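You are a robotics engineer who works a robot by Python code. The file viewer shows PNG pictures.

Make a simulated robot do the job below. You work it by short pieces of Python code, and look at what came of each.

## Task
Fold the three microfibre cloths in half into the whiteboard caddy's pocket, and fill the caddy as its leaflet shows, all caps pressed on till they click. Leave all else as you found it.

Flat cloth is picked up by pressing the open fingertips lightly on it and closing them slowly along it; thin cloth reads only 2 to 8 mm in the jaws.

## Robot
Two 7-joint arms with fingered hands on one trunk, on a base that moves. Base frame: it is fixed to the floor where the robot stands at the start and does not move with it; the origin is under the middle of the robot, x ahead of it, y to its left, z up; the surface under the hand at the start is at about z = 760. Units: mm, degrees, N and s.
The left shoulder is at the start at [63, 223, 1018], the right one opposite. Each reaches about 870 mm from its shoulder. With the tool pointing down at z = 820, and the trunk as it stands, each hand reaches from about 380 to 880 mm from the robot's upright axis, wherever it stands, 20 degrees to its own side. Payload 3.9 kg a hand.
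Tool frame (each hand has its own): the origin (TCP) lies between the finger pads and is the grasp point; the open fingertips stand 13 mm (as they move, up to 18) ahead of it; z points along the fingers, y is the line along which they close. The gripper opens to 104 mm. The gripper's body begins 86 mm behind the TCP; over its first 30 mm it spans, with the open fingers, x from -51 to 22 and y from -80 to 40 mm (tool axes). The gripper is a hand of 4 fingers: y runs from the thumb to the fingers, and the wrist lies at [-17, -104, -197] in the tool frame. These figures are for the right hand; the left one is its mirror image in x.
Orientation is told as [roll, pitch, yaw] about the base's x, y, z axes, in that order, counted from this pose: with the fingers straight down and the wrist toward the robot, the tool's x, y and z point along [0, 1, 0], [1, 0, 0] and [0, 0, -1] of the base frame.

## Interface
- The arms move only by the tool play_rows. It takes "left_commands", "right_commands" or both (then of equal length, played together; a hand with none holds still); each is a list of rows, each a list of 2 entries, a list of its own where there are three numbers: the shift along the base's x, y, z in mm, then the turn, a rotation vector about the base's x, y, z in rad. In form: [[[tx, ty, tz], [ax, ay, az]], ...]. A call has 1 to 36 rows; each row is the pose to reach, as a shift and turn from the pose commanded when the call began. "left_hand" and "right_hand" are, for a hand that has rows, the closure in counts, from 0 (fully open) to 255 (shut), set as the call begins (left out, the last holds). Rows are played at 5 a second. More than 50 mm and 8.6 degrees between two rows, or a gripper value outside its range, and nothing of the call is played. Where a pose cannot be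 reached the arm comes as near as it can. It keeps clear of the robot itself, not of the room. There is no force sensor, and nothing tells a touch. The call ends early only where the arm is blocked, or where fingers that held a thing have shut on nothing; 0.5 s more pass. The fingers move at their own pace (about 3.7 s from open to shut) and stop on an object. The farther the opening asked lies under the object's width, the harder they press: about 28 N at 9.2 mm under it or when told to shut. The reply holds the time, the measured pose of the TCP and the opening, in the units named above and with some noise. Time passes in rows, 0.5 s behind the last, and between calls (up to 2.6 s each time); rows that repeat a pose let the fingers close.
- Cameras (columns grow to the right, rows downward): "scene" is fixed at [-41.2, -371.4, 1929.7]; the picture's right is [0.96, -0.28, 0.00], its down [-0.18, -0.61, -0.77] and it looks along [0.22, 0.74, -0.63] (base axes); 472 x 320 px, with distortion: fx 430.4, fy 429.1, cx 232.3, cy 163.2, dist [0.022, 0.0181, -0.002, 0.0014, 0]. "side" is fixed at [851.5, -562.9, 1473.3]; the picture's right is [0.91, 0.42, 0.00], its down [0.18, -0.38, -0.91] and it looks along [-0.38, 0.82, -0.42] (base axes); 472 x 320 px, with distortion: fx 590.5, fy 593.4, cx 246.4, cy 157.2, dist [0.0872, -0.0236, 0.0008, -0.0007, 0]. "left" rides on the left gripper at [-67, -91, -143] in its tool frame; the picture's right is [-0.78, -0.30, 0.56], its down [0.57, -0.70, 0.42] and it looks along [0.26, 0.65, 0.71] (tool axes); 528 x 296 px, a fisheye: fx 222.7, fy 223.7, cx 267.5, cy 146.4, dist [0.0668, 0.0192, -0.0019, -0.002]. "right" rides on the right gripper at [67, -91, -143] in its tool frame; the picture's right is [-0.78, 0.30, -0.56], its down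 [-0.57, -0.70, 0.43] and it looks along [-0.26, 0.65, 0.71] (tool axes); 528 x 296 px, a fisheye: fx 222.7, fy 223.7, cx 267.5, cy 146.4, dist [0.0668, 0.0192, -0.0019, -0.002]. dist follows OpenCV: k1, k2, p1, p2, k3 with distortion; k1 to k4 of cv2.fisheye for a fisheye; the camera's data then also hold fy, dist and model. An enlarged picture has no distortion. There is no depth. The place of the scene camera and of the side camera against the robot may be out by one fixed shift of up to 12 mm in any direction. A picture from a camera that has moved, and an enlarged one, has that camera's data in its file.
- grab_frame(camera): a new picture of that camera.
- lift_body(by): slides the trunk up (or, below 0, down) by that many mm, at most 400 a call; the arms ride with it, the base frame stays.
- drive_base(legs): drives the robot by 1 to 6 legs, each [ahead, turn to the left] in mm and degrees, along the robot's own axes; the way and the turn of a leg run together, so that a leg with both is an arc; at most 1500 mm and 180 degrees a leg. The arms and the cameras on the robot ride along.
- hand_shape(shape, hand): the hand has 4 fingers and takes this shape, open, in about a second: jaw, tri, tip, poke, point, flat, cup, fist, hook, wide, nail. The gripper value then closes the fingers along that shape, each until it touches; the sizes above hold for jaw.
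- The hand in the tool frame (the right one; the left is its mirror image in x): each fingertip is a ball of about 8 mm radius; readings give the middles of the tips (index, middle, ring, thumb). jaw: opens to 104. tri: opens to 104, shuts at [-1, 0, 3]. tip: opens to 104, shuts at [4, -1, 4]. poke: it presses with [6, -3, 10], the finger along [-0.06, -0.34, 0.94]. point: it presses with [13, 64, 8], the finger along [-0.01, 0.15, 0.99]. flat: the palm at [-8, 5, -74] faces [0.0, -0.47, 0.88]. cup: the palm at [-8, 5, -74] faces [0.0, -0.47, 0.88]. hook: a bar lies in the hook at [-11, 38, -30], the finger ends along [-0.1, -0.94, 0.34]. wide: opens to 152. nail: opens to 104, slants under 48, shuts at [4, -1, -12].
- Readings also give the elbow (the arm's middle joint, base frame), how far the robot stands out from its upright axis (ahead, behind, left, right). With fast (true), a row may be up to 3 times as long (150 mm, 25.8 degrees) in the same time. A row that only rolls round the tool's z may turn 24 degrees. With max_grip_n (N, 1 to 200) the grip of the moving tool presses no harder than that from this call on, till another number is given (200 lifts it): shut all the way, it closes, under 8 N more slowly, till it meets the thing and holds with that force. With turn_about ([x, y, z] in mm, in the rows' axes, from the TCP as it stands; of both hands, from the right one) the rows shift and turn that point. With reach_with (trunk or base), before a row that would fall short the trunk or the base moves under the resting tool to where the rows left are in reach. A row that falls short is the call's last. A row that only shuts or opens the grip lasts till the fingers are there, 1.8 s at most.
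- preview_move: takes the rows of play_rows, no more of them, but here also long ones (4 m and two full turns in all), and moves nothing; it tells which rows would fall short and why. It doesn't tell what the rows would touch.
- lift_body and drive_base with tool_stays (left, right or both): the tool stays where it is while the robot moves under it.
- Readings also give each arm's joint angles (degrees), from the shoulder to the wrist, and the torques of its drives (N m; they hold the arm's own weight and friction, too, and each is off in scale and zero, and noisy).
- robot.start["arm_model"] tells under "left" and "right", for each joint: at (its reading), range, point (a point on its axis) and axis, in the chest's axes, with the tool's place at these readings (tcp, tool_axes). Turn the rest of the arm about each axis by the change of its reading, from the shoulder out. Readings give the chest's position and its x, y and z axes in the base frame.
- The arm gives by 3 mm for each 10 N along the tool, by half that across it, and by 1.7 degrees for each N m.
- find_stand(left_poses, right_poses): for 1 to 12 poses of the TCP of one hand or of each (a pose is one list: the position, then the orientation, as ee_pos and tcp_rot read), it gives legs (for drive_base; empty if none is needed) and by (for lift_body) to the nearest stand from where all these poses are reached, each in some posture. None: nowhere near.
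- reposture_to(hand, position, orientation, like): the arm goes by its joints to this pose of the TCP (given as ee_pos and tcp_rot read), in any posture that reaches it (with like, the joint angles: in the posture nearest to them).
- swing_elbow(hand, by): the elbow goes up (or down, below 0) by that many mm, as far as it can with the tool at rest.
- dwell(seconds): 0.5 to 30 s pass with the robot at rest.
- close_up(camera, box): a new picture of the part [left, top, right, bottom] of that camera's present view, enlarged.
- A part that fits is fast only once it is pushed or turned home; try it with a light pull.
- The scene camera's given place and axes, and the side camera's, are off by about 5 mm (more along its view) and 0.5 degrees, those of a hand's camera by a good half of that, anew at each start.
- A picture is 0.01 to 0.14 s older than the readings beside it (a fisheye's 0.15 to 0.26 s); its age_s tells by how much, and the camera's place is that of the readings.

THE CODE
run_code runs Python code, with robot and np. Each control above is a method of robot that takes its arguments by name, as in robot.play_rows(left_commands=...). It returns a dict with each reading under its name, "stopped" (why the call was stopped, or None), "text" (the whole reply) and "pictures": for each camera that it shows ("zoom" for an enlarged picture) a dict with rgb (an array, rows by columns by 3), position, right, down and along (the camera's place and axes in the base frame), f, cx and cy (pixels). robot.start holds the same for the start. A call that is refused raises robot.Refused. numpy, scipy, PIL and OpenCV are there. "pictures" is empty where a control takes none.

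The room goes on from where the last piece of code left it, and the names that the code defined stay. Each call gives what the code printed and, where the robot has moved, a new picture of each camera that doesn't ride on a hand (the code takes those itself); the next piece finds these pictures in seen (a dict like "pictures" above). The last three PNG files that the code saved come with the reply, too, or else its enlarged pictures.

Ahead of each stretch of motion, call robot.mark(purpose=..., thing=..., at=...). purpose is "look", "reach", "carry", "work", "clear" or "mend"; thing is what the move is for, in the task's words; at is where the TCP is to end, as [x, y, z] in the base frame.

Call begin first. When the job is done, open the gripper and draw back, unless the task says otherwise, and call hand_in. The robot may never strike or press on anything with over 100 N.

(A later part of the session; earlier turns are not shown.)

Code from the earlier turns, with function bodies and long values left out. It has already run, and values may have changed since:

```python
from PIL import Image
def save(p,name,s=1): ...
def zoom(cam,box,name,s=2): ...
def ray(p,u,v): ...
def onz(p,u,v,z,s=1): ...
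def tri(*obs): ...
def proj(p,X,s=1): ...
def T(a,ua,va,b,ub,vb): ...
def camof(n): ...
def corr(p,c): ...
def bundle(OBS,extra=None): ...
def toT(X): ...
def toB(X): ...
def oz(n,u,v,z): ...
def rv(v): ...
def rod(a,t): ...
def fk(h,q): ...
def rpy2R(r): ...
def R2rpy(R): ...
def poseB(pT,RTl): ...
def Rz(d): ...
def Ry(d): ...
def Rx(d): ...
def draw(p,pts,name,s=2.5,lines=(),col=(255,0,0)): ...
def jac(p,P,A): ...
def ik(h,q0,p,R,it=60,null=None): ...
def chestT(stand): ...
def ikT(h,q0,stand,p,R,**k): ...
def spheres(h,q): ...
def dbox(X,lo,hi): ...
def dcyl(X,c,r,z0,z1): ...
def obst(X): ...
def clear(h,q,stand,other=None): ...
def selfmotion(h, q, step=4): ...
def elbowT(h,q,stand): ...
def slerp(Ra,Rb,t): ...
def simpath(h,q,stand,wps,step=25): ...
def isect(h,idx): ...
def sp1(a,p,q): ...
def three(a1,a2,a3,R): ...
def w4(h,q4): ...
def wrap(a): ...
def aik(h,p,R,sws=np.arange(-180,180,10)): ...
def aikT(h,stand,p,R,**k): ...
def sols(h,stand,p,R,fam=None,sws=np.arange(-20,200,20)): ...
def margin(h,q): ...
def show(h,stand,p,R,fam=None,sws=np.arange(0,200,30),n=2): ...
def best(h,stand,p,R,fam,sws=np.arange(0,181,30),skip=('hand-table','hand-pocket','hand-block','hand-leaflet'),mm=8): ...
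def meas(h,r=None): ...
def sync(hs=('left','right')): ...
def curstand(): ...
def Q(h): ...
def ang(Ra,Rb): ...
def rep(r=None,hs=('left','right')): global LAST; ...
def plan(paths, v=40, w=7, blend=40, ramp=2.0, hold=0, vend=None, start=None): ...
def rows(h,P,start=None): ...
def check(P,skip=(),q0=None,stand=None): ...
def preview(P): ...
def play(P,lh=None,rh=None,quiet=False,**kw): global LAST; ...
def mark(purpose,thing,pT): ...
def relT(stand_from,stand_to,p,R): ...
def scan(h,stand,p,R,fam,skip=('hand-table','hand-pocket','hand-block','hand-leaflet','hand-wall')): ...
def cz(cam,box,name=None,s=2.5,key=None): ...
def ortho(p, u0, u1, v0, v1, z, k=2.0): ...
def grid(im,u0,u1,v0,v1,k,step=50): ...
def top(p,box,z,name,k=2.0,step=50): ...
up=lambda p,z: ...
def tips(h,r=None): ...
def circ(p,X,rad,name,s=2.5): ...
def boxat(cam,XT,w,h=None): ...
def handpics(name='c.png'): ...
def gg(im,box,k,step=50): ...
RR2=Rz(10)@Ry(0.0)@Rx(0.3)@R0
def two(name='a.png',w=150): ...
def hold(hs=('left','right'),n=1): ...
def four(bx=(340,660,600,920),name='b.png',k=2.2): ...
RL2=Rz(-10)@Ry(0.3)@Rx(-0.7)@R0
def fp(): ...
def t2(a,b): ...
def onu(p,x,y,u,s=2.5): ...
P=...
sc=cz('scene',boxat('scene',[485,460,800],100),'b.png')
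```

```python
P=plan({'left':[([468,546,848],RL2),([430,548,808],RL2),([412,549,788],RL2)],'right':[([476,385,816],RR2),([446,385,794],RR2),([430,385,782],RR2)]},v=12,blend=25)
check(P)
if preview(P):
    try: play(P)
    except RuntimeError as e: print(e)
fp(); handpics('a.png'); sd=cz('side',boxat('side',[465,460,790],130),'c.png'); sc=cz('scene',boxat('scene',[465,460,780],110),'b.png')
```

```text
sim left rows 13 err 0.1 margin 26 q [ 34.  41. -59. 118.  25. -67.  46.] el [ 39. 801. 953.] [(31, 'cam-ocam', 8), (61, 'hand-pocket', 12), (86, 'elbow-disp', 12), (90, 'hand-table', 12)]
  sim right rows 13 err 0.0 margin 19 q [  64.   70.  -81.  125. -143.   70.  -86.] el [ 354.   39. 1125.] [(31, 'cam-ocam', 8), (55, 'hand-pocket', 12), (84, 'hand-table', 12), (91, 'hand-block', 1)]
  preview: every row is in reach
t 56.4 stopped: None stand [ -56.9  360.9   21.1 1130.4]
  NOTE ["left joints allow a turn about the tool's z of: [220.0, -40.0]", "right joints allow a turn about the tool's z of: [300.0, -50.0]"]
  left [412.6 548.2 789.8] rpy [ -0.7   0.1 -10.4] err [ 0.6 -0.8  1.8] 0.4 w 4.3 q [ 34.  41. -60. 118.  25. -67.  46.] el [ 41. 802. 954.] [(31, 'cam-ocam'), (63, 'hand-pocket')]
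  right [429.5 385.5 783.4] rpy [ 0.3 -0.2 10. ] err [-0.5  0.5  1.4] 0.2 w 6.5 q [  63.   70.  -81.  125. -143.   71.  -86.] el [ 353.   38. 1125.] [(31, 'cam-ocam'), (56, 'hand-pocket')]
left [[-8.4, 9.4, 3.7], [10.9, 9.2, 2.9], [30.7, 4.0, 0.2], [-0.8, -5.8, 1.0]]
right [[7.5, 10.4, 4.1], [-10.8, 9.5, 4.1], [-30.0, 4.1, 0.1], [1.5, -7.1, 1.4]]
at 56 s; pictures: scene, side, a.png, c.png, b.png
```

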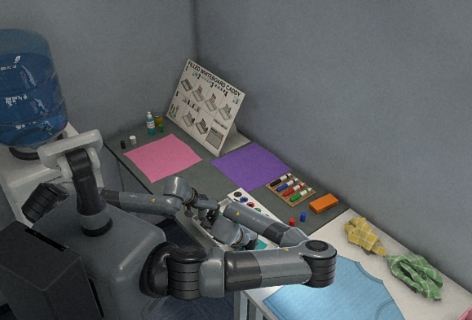

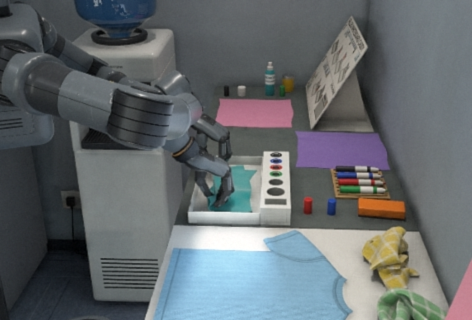

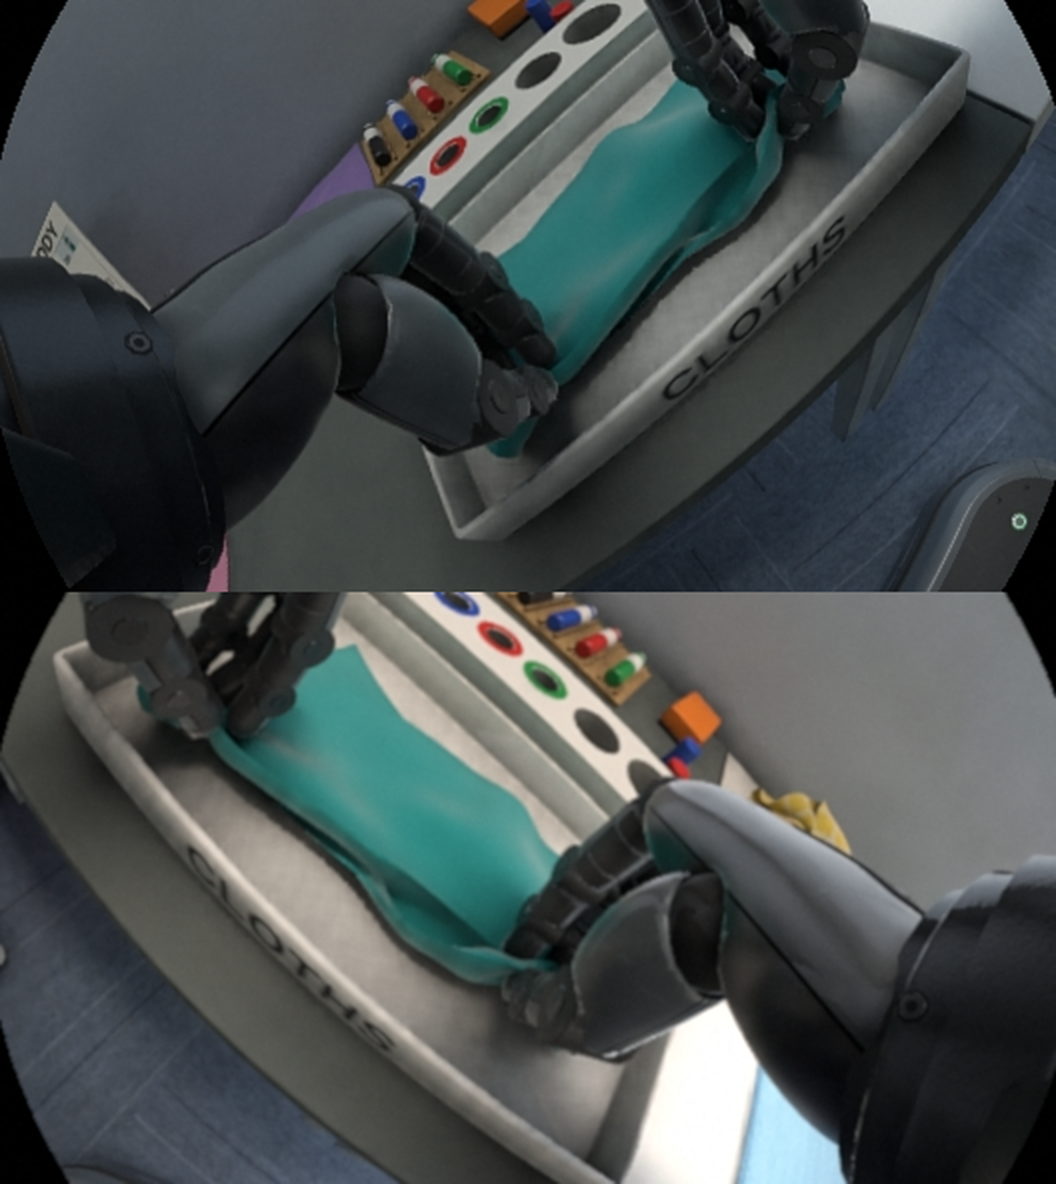

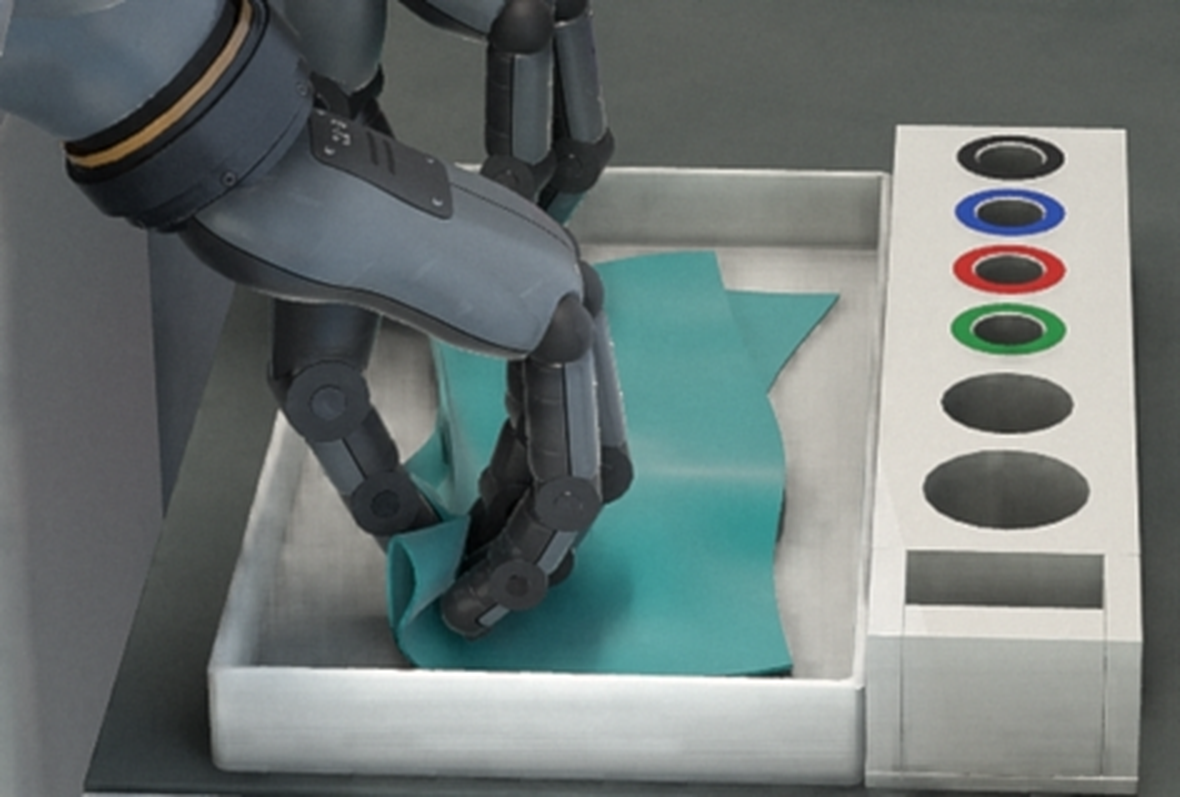

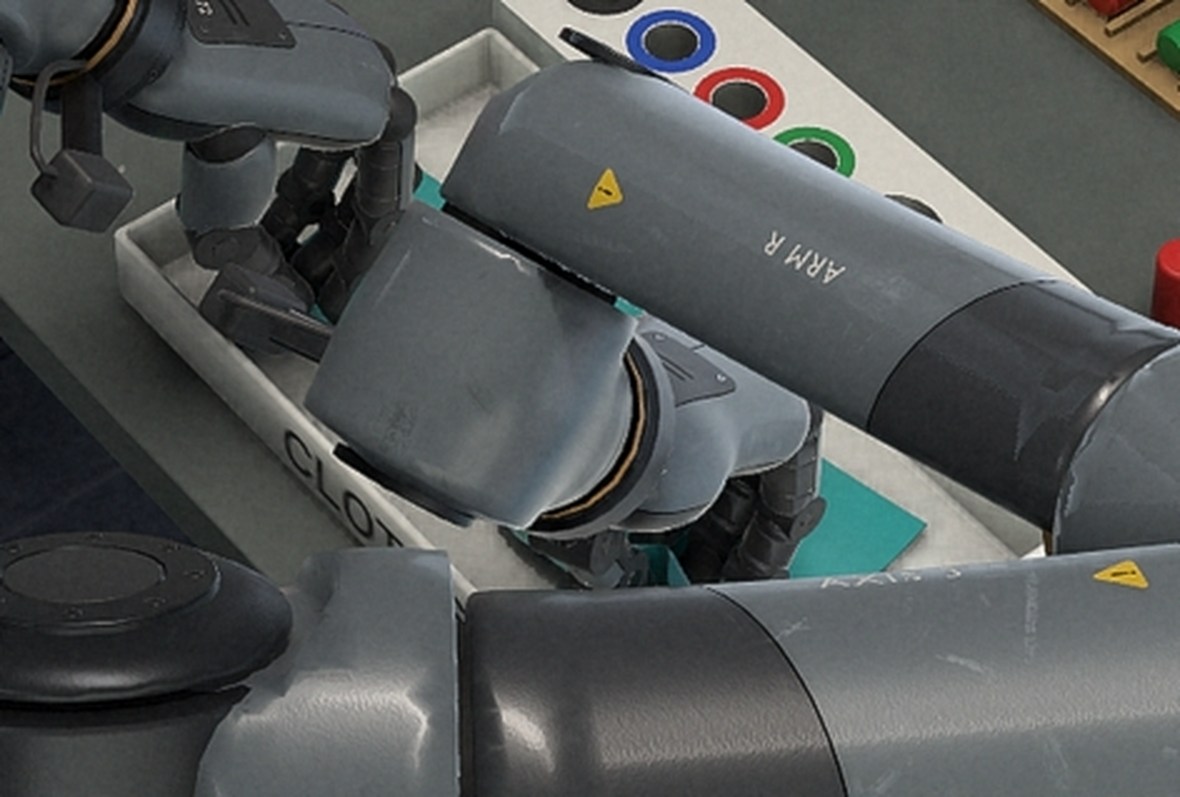

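```python
def pocketview(name='a.png',z=763,k=2.2,bx=(360,570,300,630),hands=True):
    c=[465,466,z]
    A=ortho(cz('scene',boxat('scene',c,125)),*bx,z,k); B=ortho(cz('side',boxat('side',c,135)),*bx,z,k)
    row=[np.hstack([gg(A,bx,k),gg(B,bx,k)])]
    if hands:
        L=ortho(cz('left',boxat('left',c,260,260)),*bx,z,k); R_=ortho(cz('right',boxat('right',c,260,260)),*bx,z,k); row.append(np.hstack([gg(np.clip(L*1.3,0,255).astype(np.uint8),bx,k),gg(R_,bx,k)]))
    Image.fromarray(np.vstack(row)).save(name)
pocketview()
```

```text
at 56 s; pictures: a.png
```

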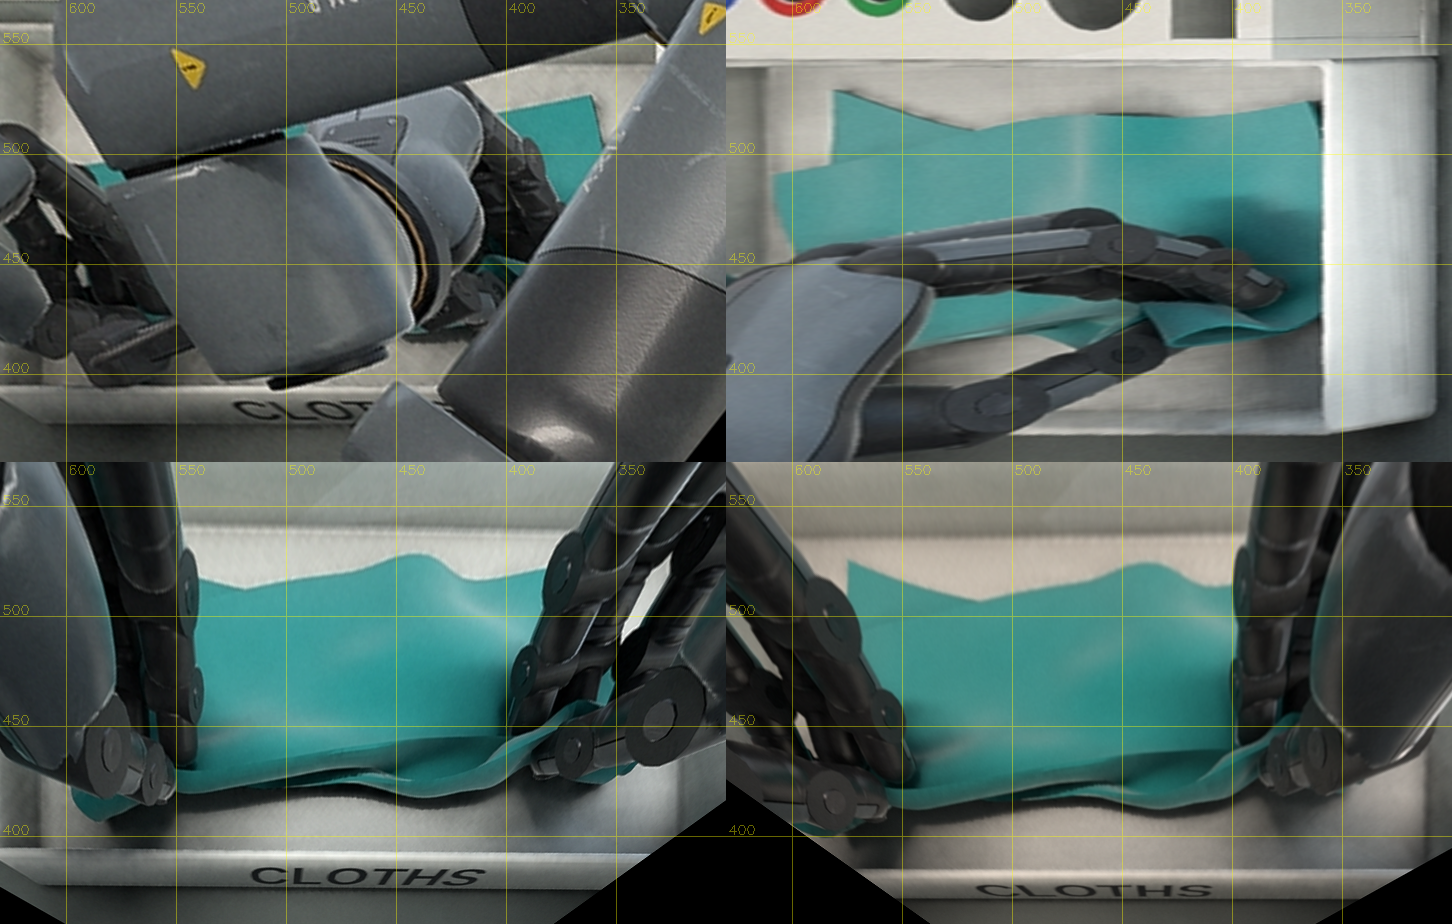

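```python
mark('mend','teal microfibre cloth',[440,547,782])
P=plan({'left':[([440,548,825],RL2),([485,546,862],RL2),([530,543,872],RL2)],'right':[([450,385,805],RR2),([480,385,828],RR2),([508,384,842],RR2)]},v=14,blend=25)
try: play(P)
except RuntimeError as e: print(e)
fp(); handpics('a.png'); sd=cz('side',boxat('side',[485,460,810],130),'c.png'); sc=cz('scene',boxat('scene',[485,460,800],100),'b.png')
```

```text
t 59.3 stopped: None stand [ -56.5  360.9   21.1 1131.1]
  NOTE ["left joints allow a turn about the tool's z of: [100.0, -40.0]", "right joints allow a turn about the tool's z of: [50.0, -40.0]"]
  left [530.2 542.8 872.3] rpy [ -0.6   0.5 -10.3] err [ 0.2 -0.2  0.3] 0.4 w 4.3 q [ 54.  30. -55.  98.  40. -70.  38.] el [ 141.  764. 1003.] [(36, 'cam-ocam'), (124, 'elbow-disp')]
  right [507.9 383.3 842.5] rpy [ 0.3 -0.1  9.9] err [-0.1 -0.7  0.5] 0.1 w 6.5 q [  69.   75.  -77.  115. -130.   65. -101.] el [ 349.   31. 1156.] [(36, 'cam-ocam'), (104, 'hand-block')]
left [[-8.4, 9.4, 3.7], [10.9, 9.2, 2.9], [30.7, 4.0, 0.2], [-0.8, -5.8, 1.0]]
right [[7.5, 10.4, 4.1], [-10.8, 9.5, 4.1], [-30.0, 4.1, 0.1], [1.5, -7.1, 1.4]]
at 60 s; pictures: scene, side, a.png, c.png, b.png
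```

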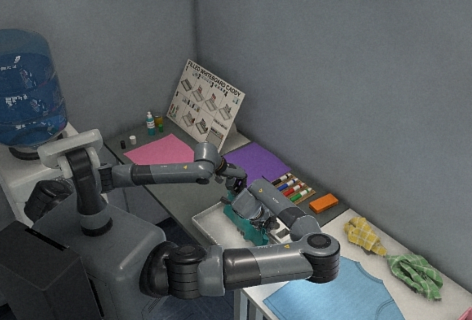

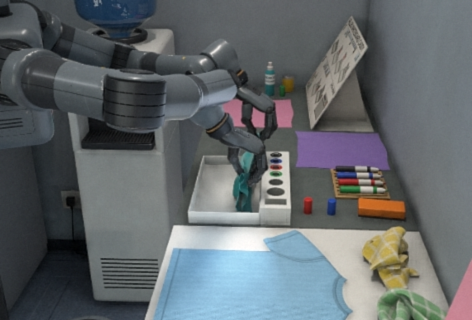

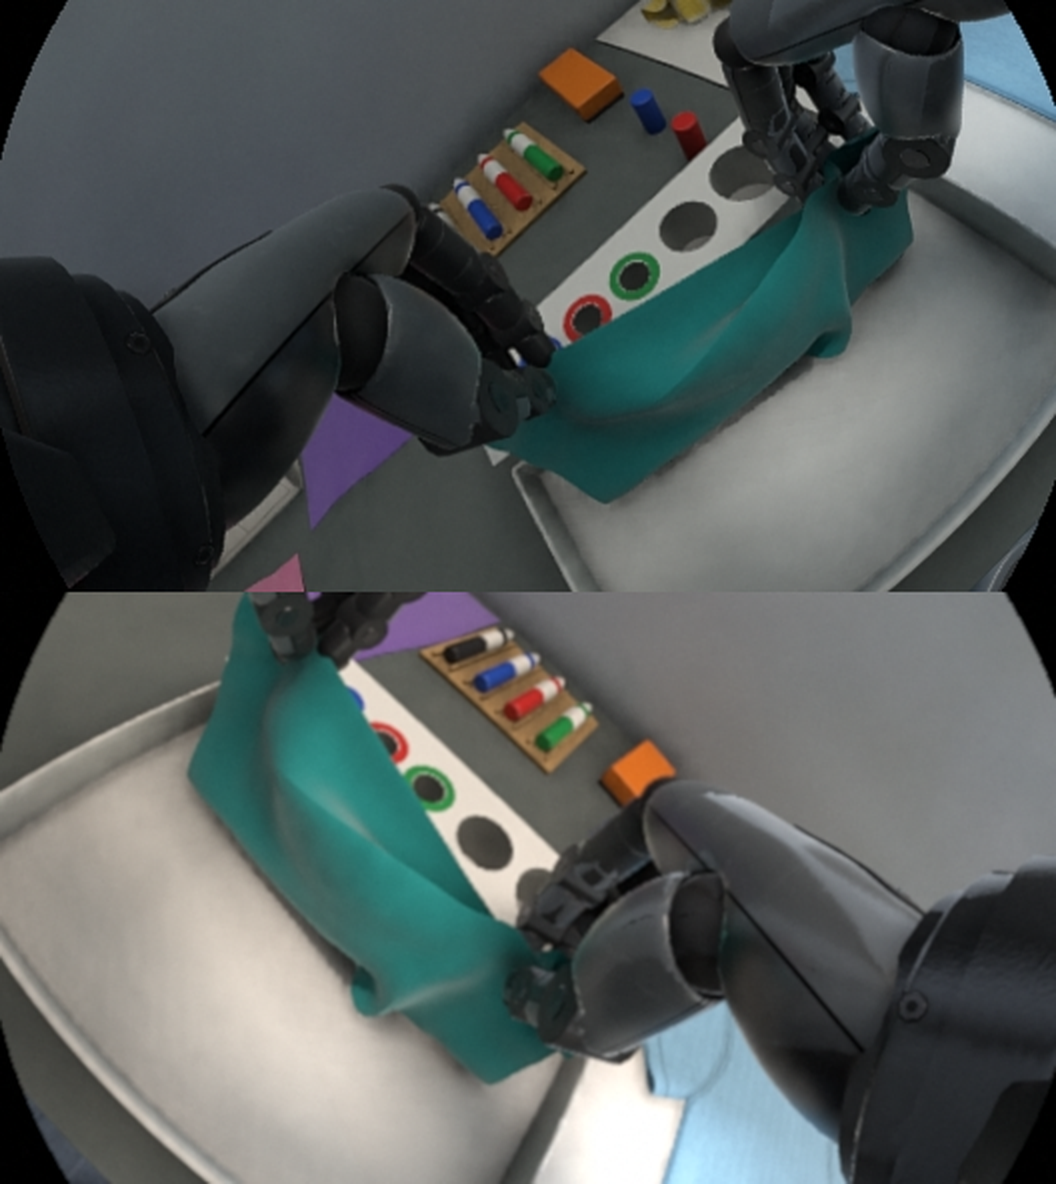

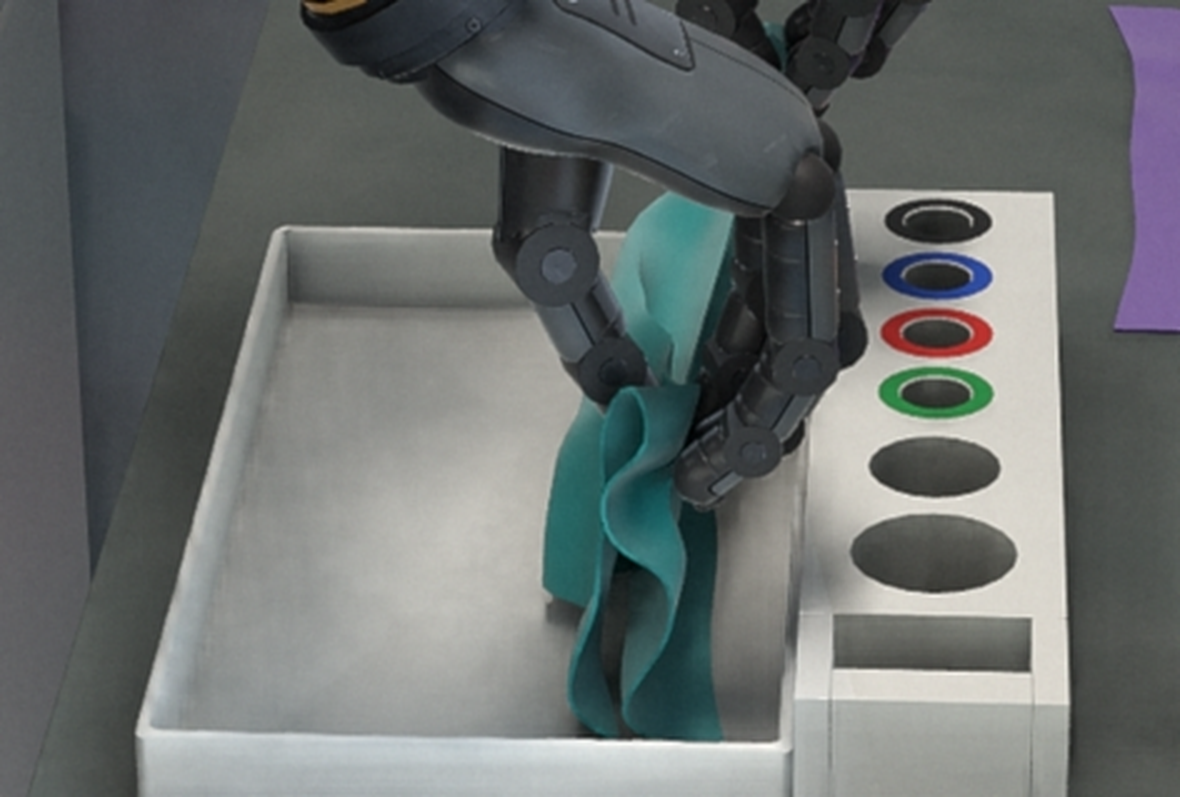

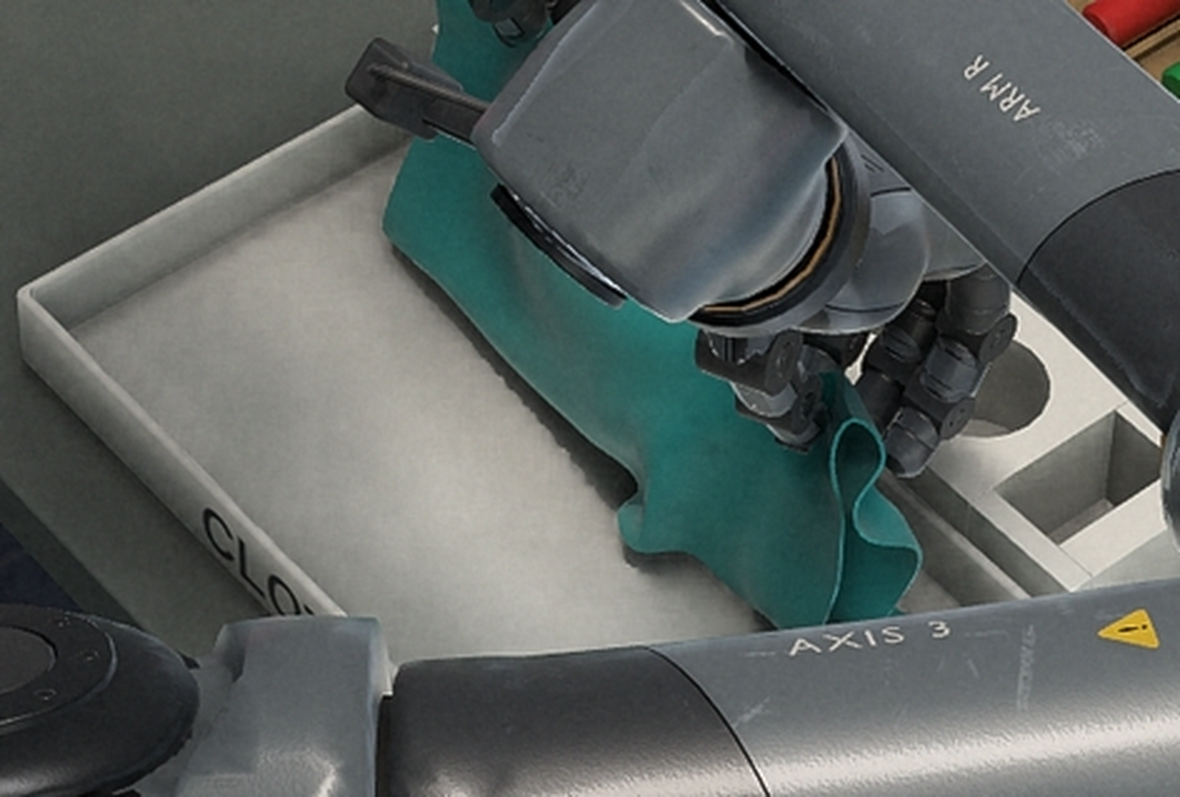

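```python
P=plan({'left':[([529,543,856],RL2),([503,544,830],RL2),([470,545,802],RL2),([438,545,781],RL2)],'right':[([503,383,834],RR2),([478,382,815],RR2),([450,381,795],RR2),([426,381,781],RR2)]},v=12,blend=20)
try: play(P)
except RuntimeError as e: print(e)
fp(); pocketview(); sd=cz('side',boxat('side',[465,460,790],130),'c.png')
```

```text
t 62.6 stopped: None stand [ -56.9  360.9   21.1 1130.5]
  NOTE ["left joints allow a turn about the tool's z of: [210.0, -40.0]", "right joints allow a turn about the tool's z of: [60.0, -50.0]"]
  left [437.9 544.1 782.8] rpy [ -0.7   0.1 -10. ] err [-0.1 -0.9  1.8] 0.2 w 4.3 q [ 37.  38. -60. 112.  26. -65.  45.] el [ 61. 791. 954.] [(29, 'cam-ocam'), (55, 'hand-pocket')]
  right [425.4 381.5 782.1] rpy [ 0.3 -0.2 10. ] err [-0.6  0.5  1.1] 0.2 w 6.5 q [  64.   71.  -82.  126. -144.   70.  -85.] el [ 352.   36. 1127.] [(29, 'cam-ocam'), (55, 'hand-pocket')]
left [[-8.4, 9.4, 3.7], [10.9, 9.2, 2.9], [30.7, 4.0, 0.2], [-0.8, -5.8, 1.0]]
right [[7.5, 10.4, 4.1], [-10.8, 9.5, 4.1], [-30.0, 4.1, 0.1], [1.5, -7.1, 1.4]]
at 63 s; pictures: scene, side, a.png, c.png
```

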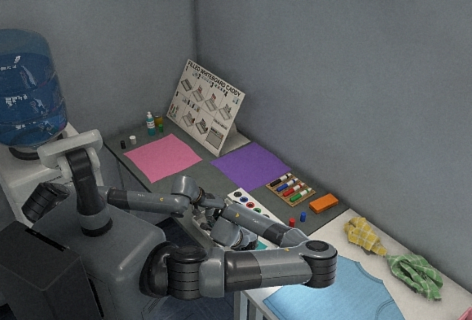

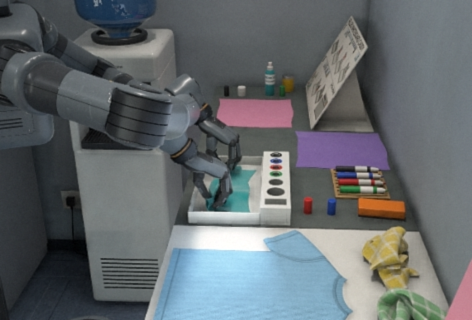

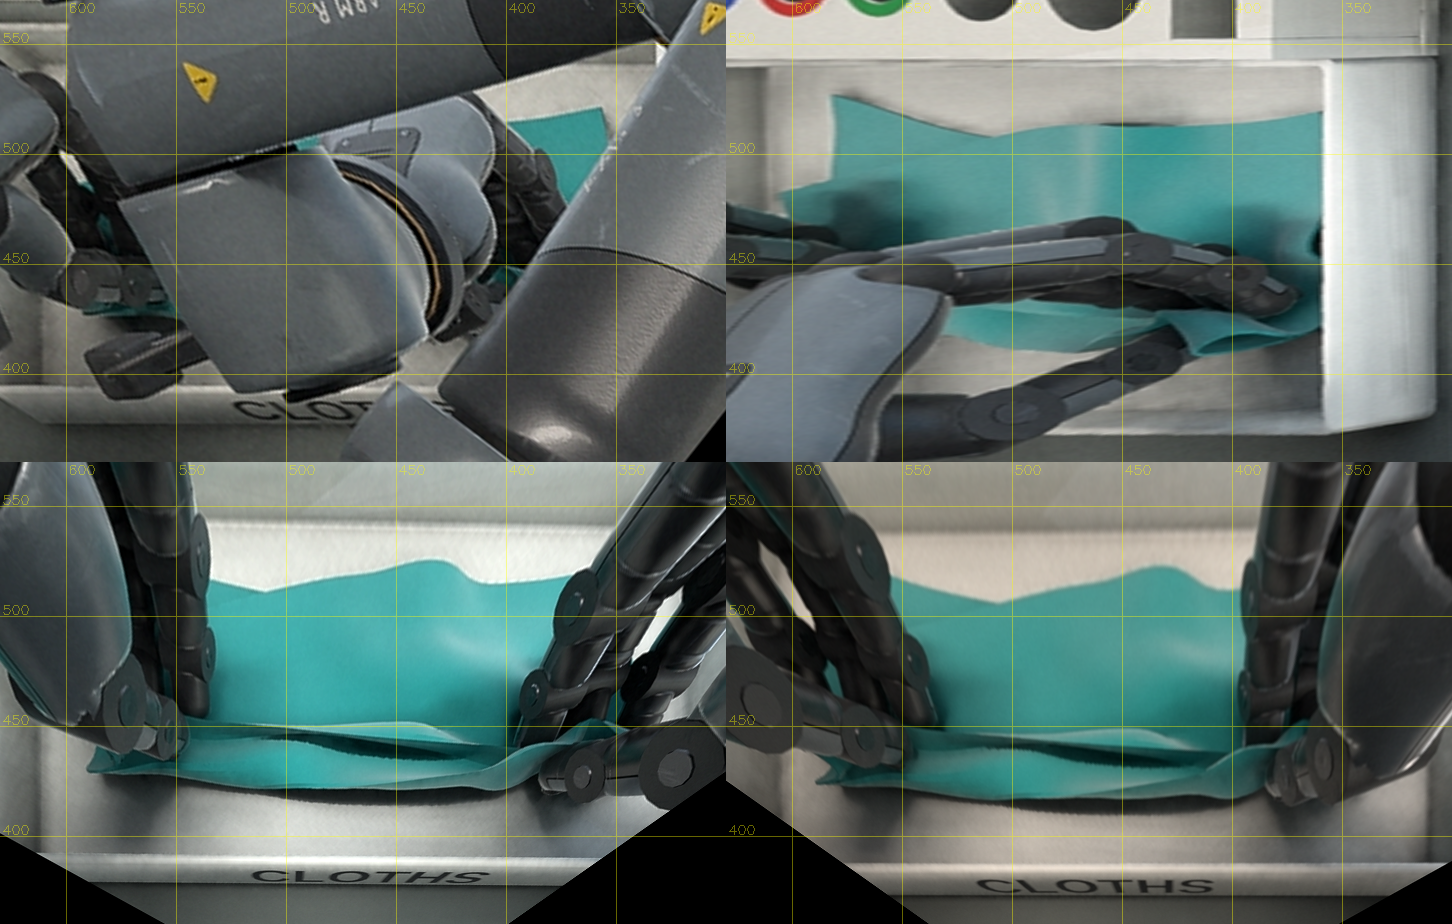

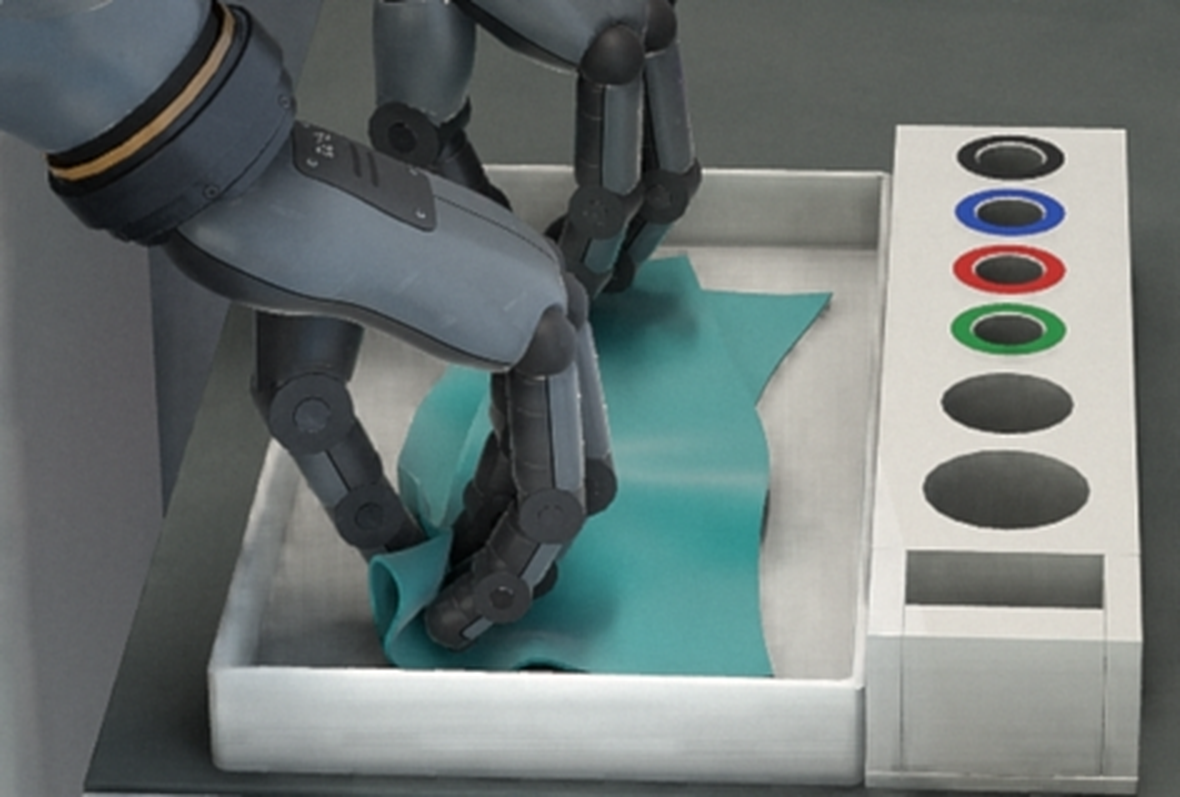

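```python
mark('mend','teal microfibre cloth',[618,542,950])
P=plan({'left':[([490,544,870],RL2),([530,543,945],RL2),([618,542,958],RL2)],'right':[([480,382,845],RR2),([528,383,908],RR2),([614,383,918],RR2)]},v=22,blend=35)
check(P)
try: play(P)
except RuntimeError as e: print(e)
fp(); handpics('a.png'); sd=cz('side',boxat('side',[590,460,860],150),'c.png'); sc=cz('scene',boxat('scene',[590,460,850],110),'b.png')
```

```text
sim left rows 14 err 0.0 margin 32 q [ 72.  20. -51.  73.  51. -70.  29.] el [ 205.  712. 1072.] [(30, 'cam-ocam', 0), (62, 'hand-pocket', 0), (91, 'hand-table', 0), (93, 'hand-block', 0)]
  sim right rows 14 err 0.1 margin 19 q [  76.   73.  -74.   94. -115.   61. -122.] el [ 358.   48. 1175.] [(30, 'cam-ocam', 0), (60, 'hand-pocket', 0), (89, 'hand-table', 0), (101, 'hand-block', 0)]
t 65.8 stopped: None stand [ -56.6  361.    21.1 1131.4]
  NOTE ["left joints allow a turn about the tool's z of: [50.0, -40.0]", "right joints allow a turn about the tool's z of: [50.0, -30.0]"]
  left [617.5 541.6 958.7] rpy [-0.6  0.5 -9.8] err [-0.5 -0.4  0.7] 0.3 w 4.3 q [ 72.  20. -51.  73.  51. -71.  29.] el [ 205.  711. 1071.] [(36, 'cam-ocam'), (186, 'elbow-chest')]
  right [613.4 383.4 917.9] rpy [0.3 0.1 9.9] err [-0.6  0.4 -0.1] 0.1 w 6.5 q [  75.   72.  -73.   94. -115.   62. -122.] el [ 358.   48. 1173.] [(36, 'cam-ocam'), (175, 'hand-block')]
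left [[-8.4, 9.4, 3.7], [10.9, 9.2, 2.9], [30.7, 4.0, 0.2], [-0.8, -5.8, 1.0]]
right [[7.5, 10.4, 4.1], [-10.8, 9.5, 4.1], [-30.0, 4.1, 0.1], [1.5, -7.1, 1.4]]
at 66 s; pictures: scene, side, a.png, c.png, b.png
```

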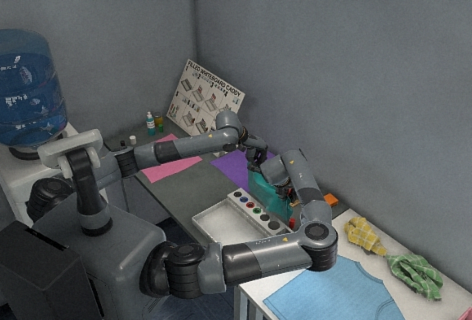

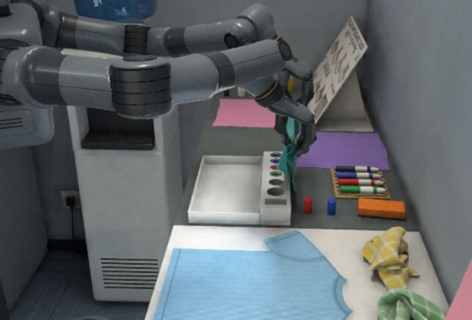

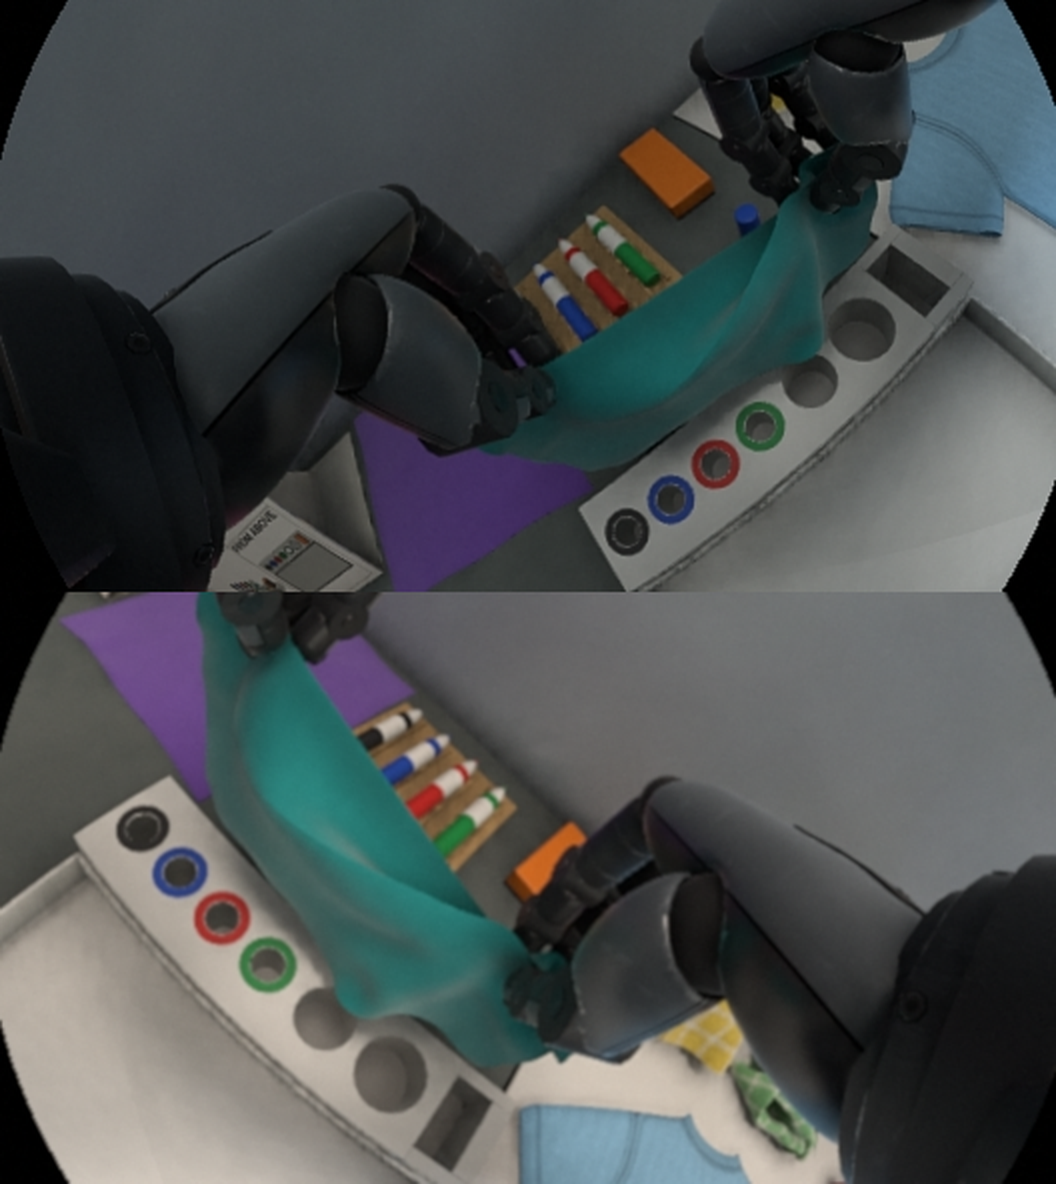

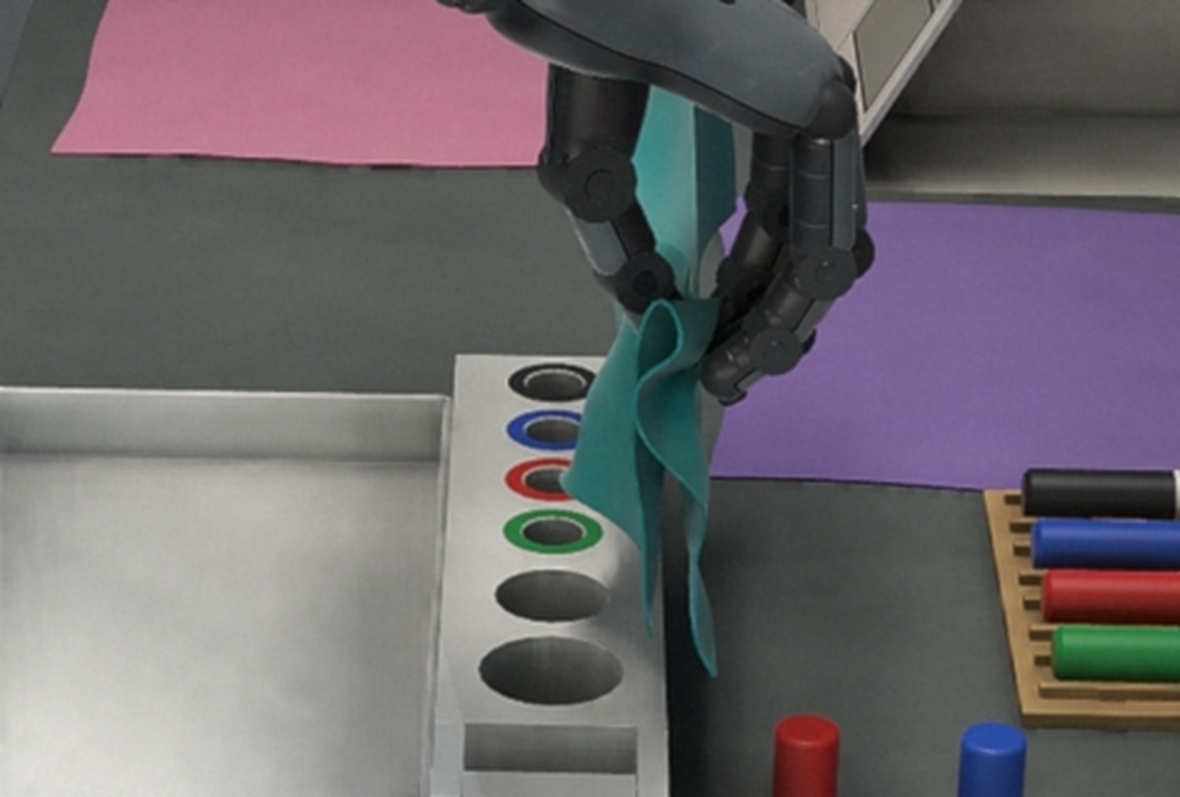

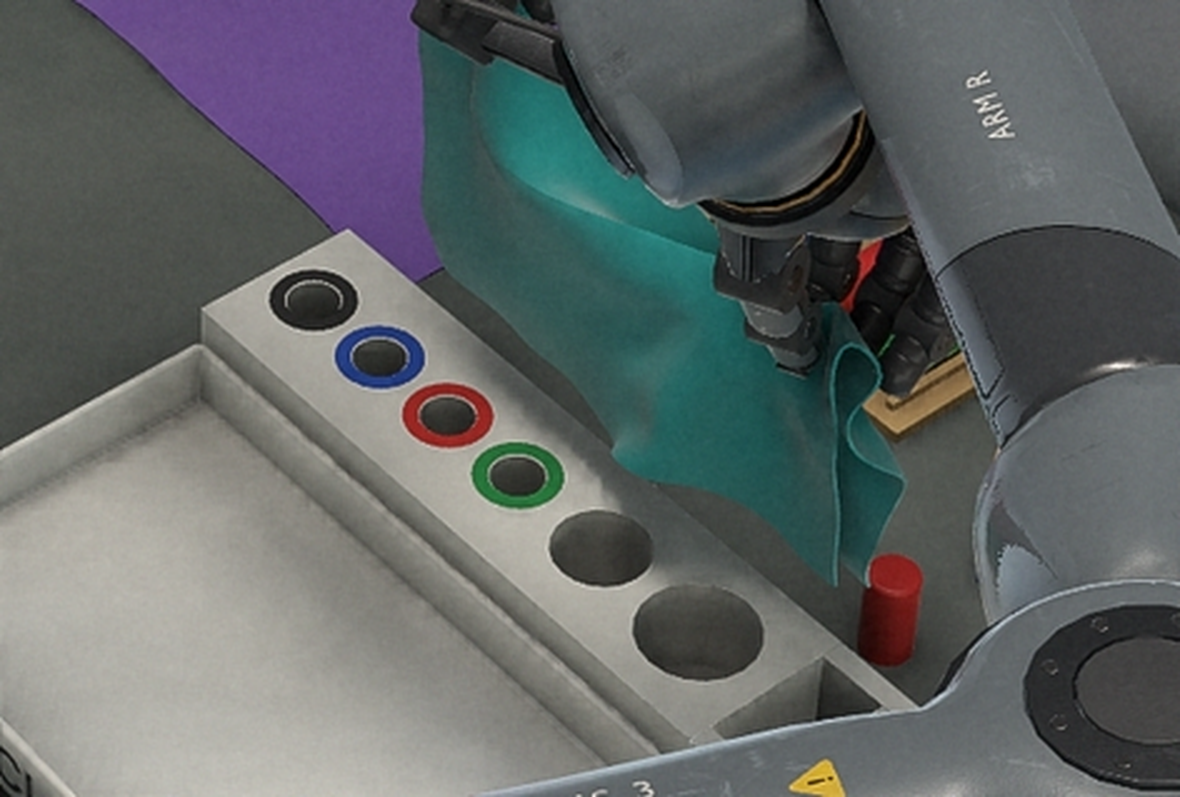

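```python
P=plan({'left':[([614,542,915],RL2),([555,542,880],RL2),([480,541,838],RL2)],'right':[([611,383,876],RR2),([565,382,852],RR2),([508,380,826],RR2)]},v=14,blend=20)
try: play(P)
except RuntimeError as e: print(e)
fp(); handpics('a.png'); sd=cz('side',boxat('side',[540,460,820],140),'c.png'); pocketview('b.png',z=804,bx=(440,650,300,630))
```

```text
t 70.8 stopped: None stand [ -56.5  360.7   21.1 1130. ]
  NOTE ["left joints allow a turn about the tool's z of: [140.0, -40.0]", "right joints allow a turn about the tool's z of: [310.0, -40.0]"]
  left [479.9 540.8 838.5] rpy [-0.6  0.2 -9.9] err [-0.1 -0.2  0.5] 0.2 w 4.3 q [ 46.  34. -57. 108.  34. -70.  43.] el [102. 781. 976.] [(31, 'cam-ocam'), (106, 'elbow-disp')]
  right [507.4 380.2 825.8] rpy [ 0.3 -0.1 10. ] err [-0.6  0.2 -0.2] 0.1 w 4.3 q [  69.   74.  -78.  115. -132.   63.  -99.] el [ 349.   31. 1151.] [(31, 'cam-ocam'), (89, 'hand-block')]
left [[-8.4, 9.4, 3.7], [10.9, 9.2, 2.9], [30.7, 4.0, 0.2], [-0.8, -5.8, 1.0]]
right [[8.0, 8.5, 4.0], [-10.8, 9.5, 4.1], [-30.2, 2.5, 0.3], [0.1, -7.4, 1.0]]
at 71 s; pictures: scene, side, a.png, c.png, b.png
```

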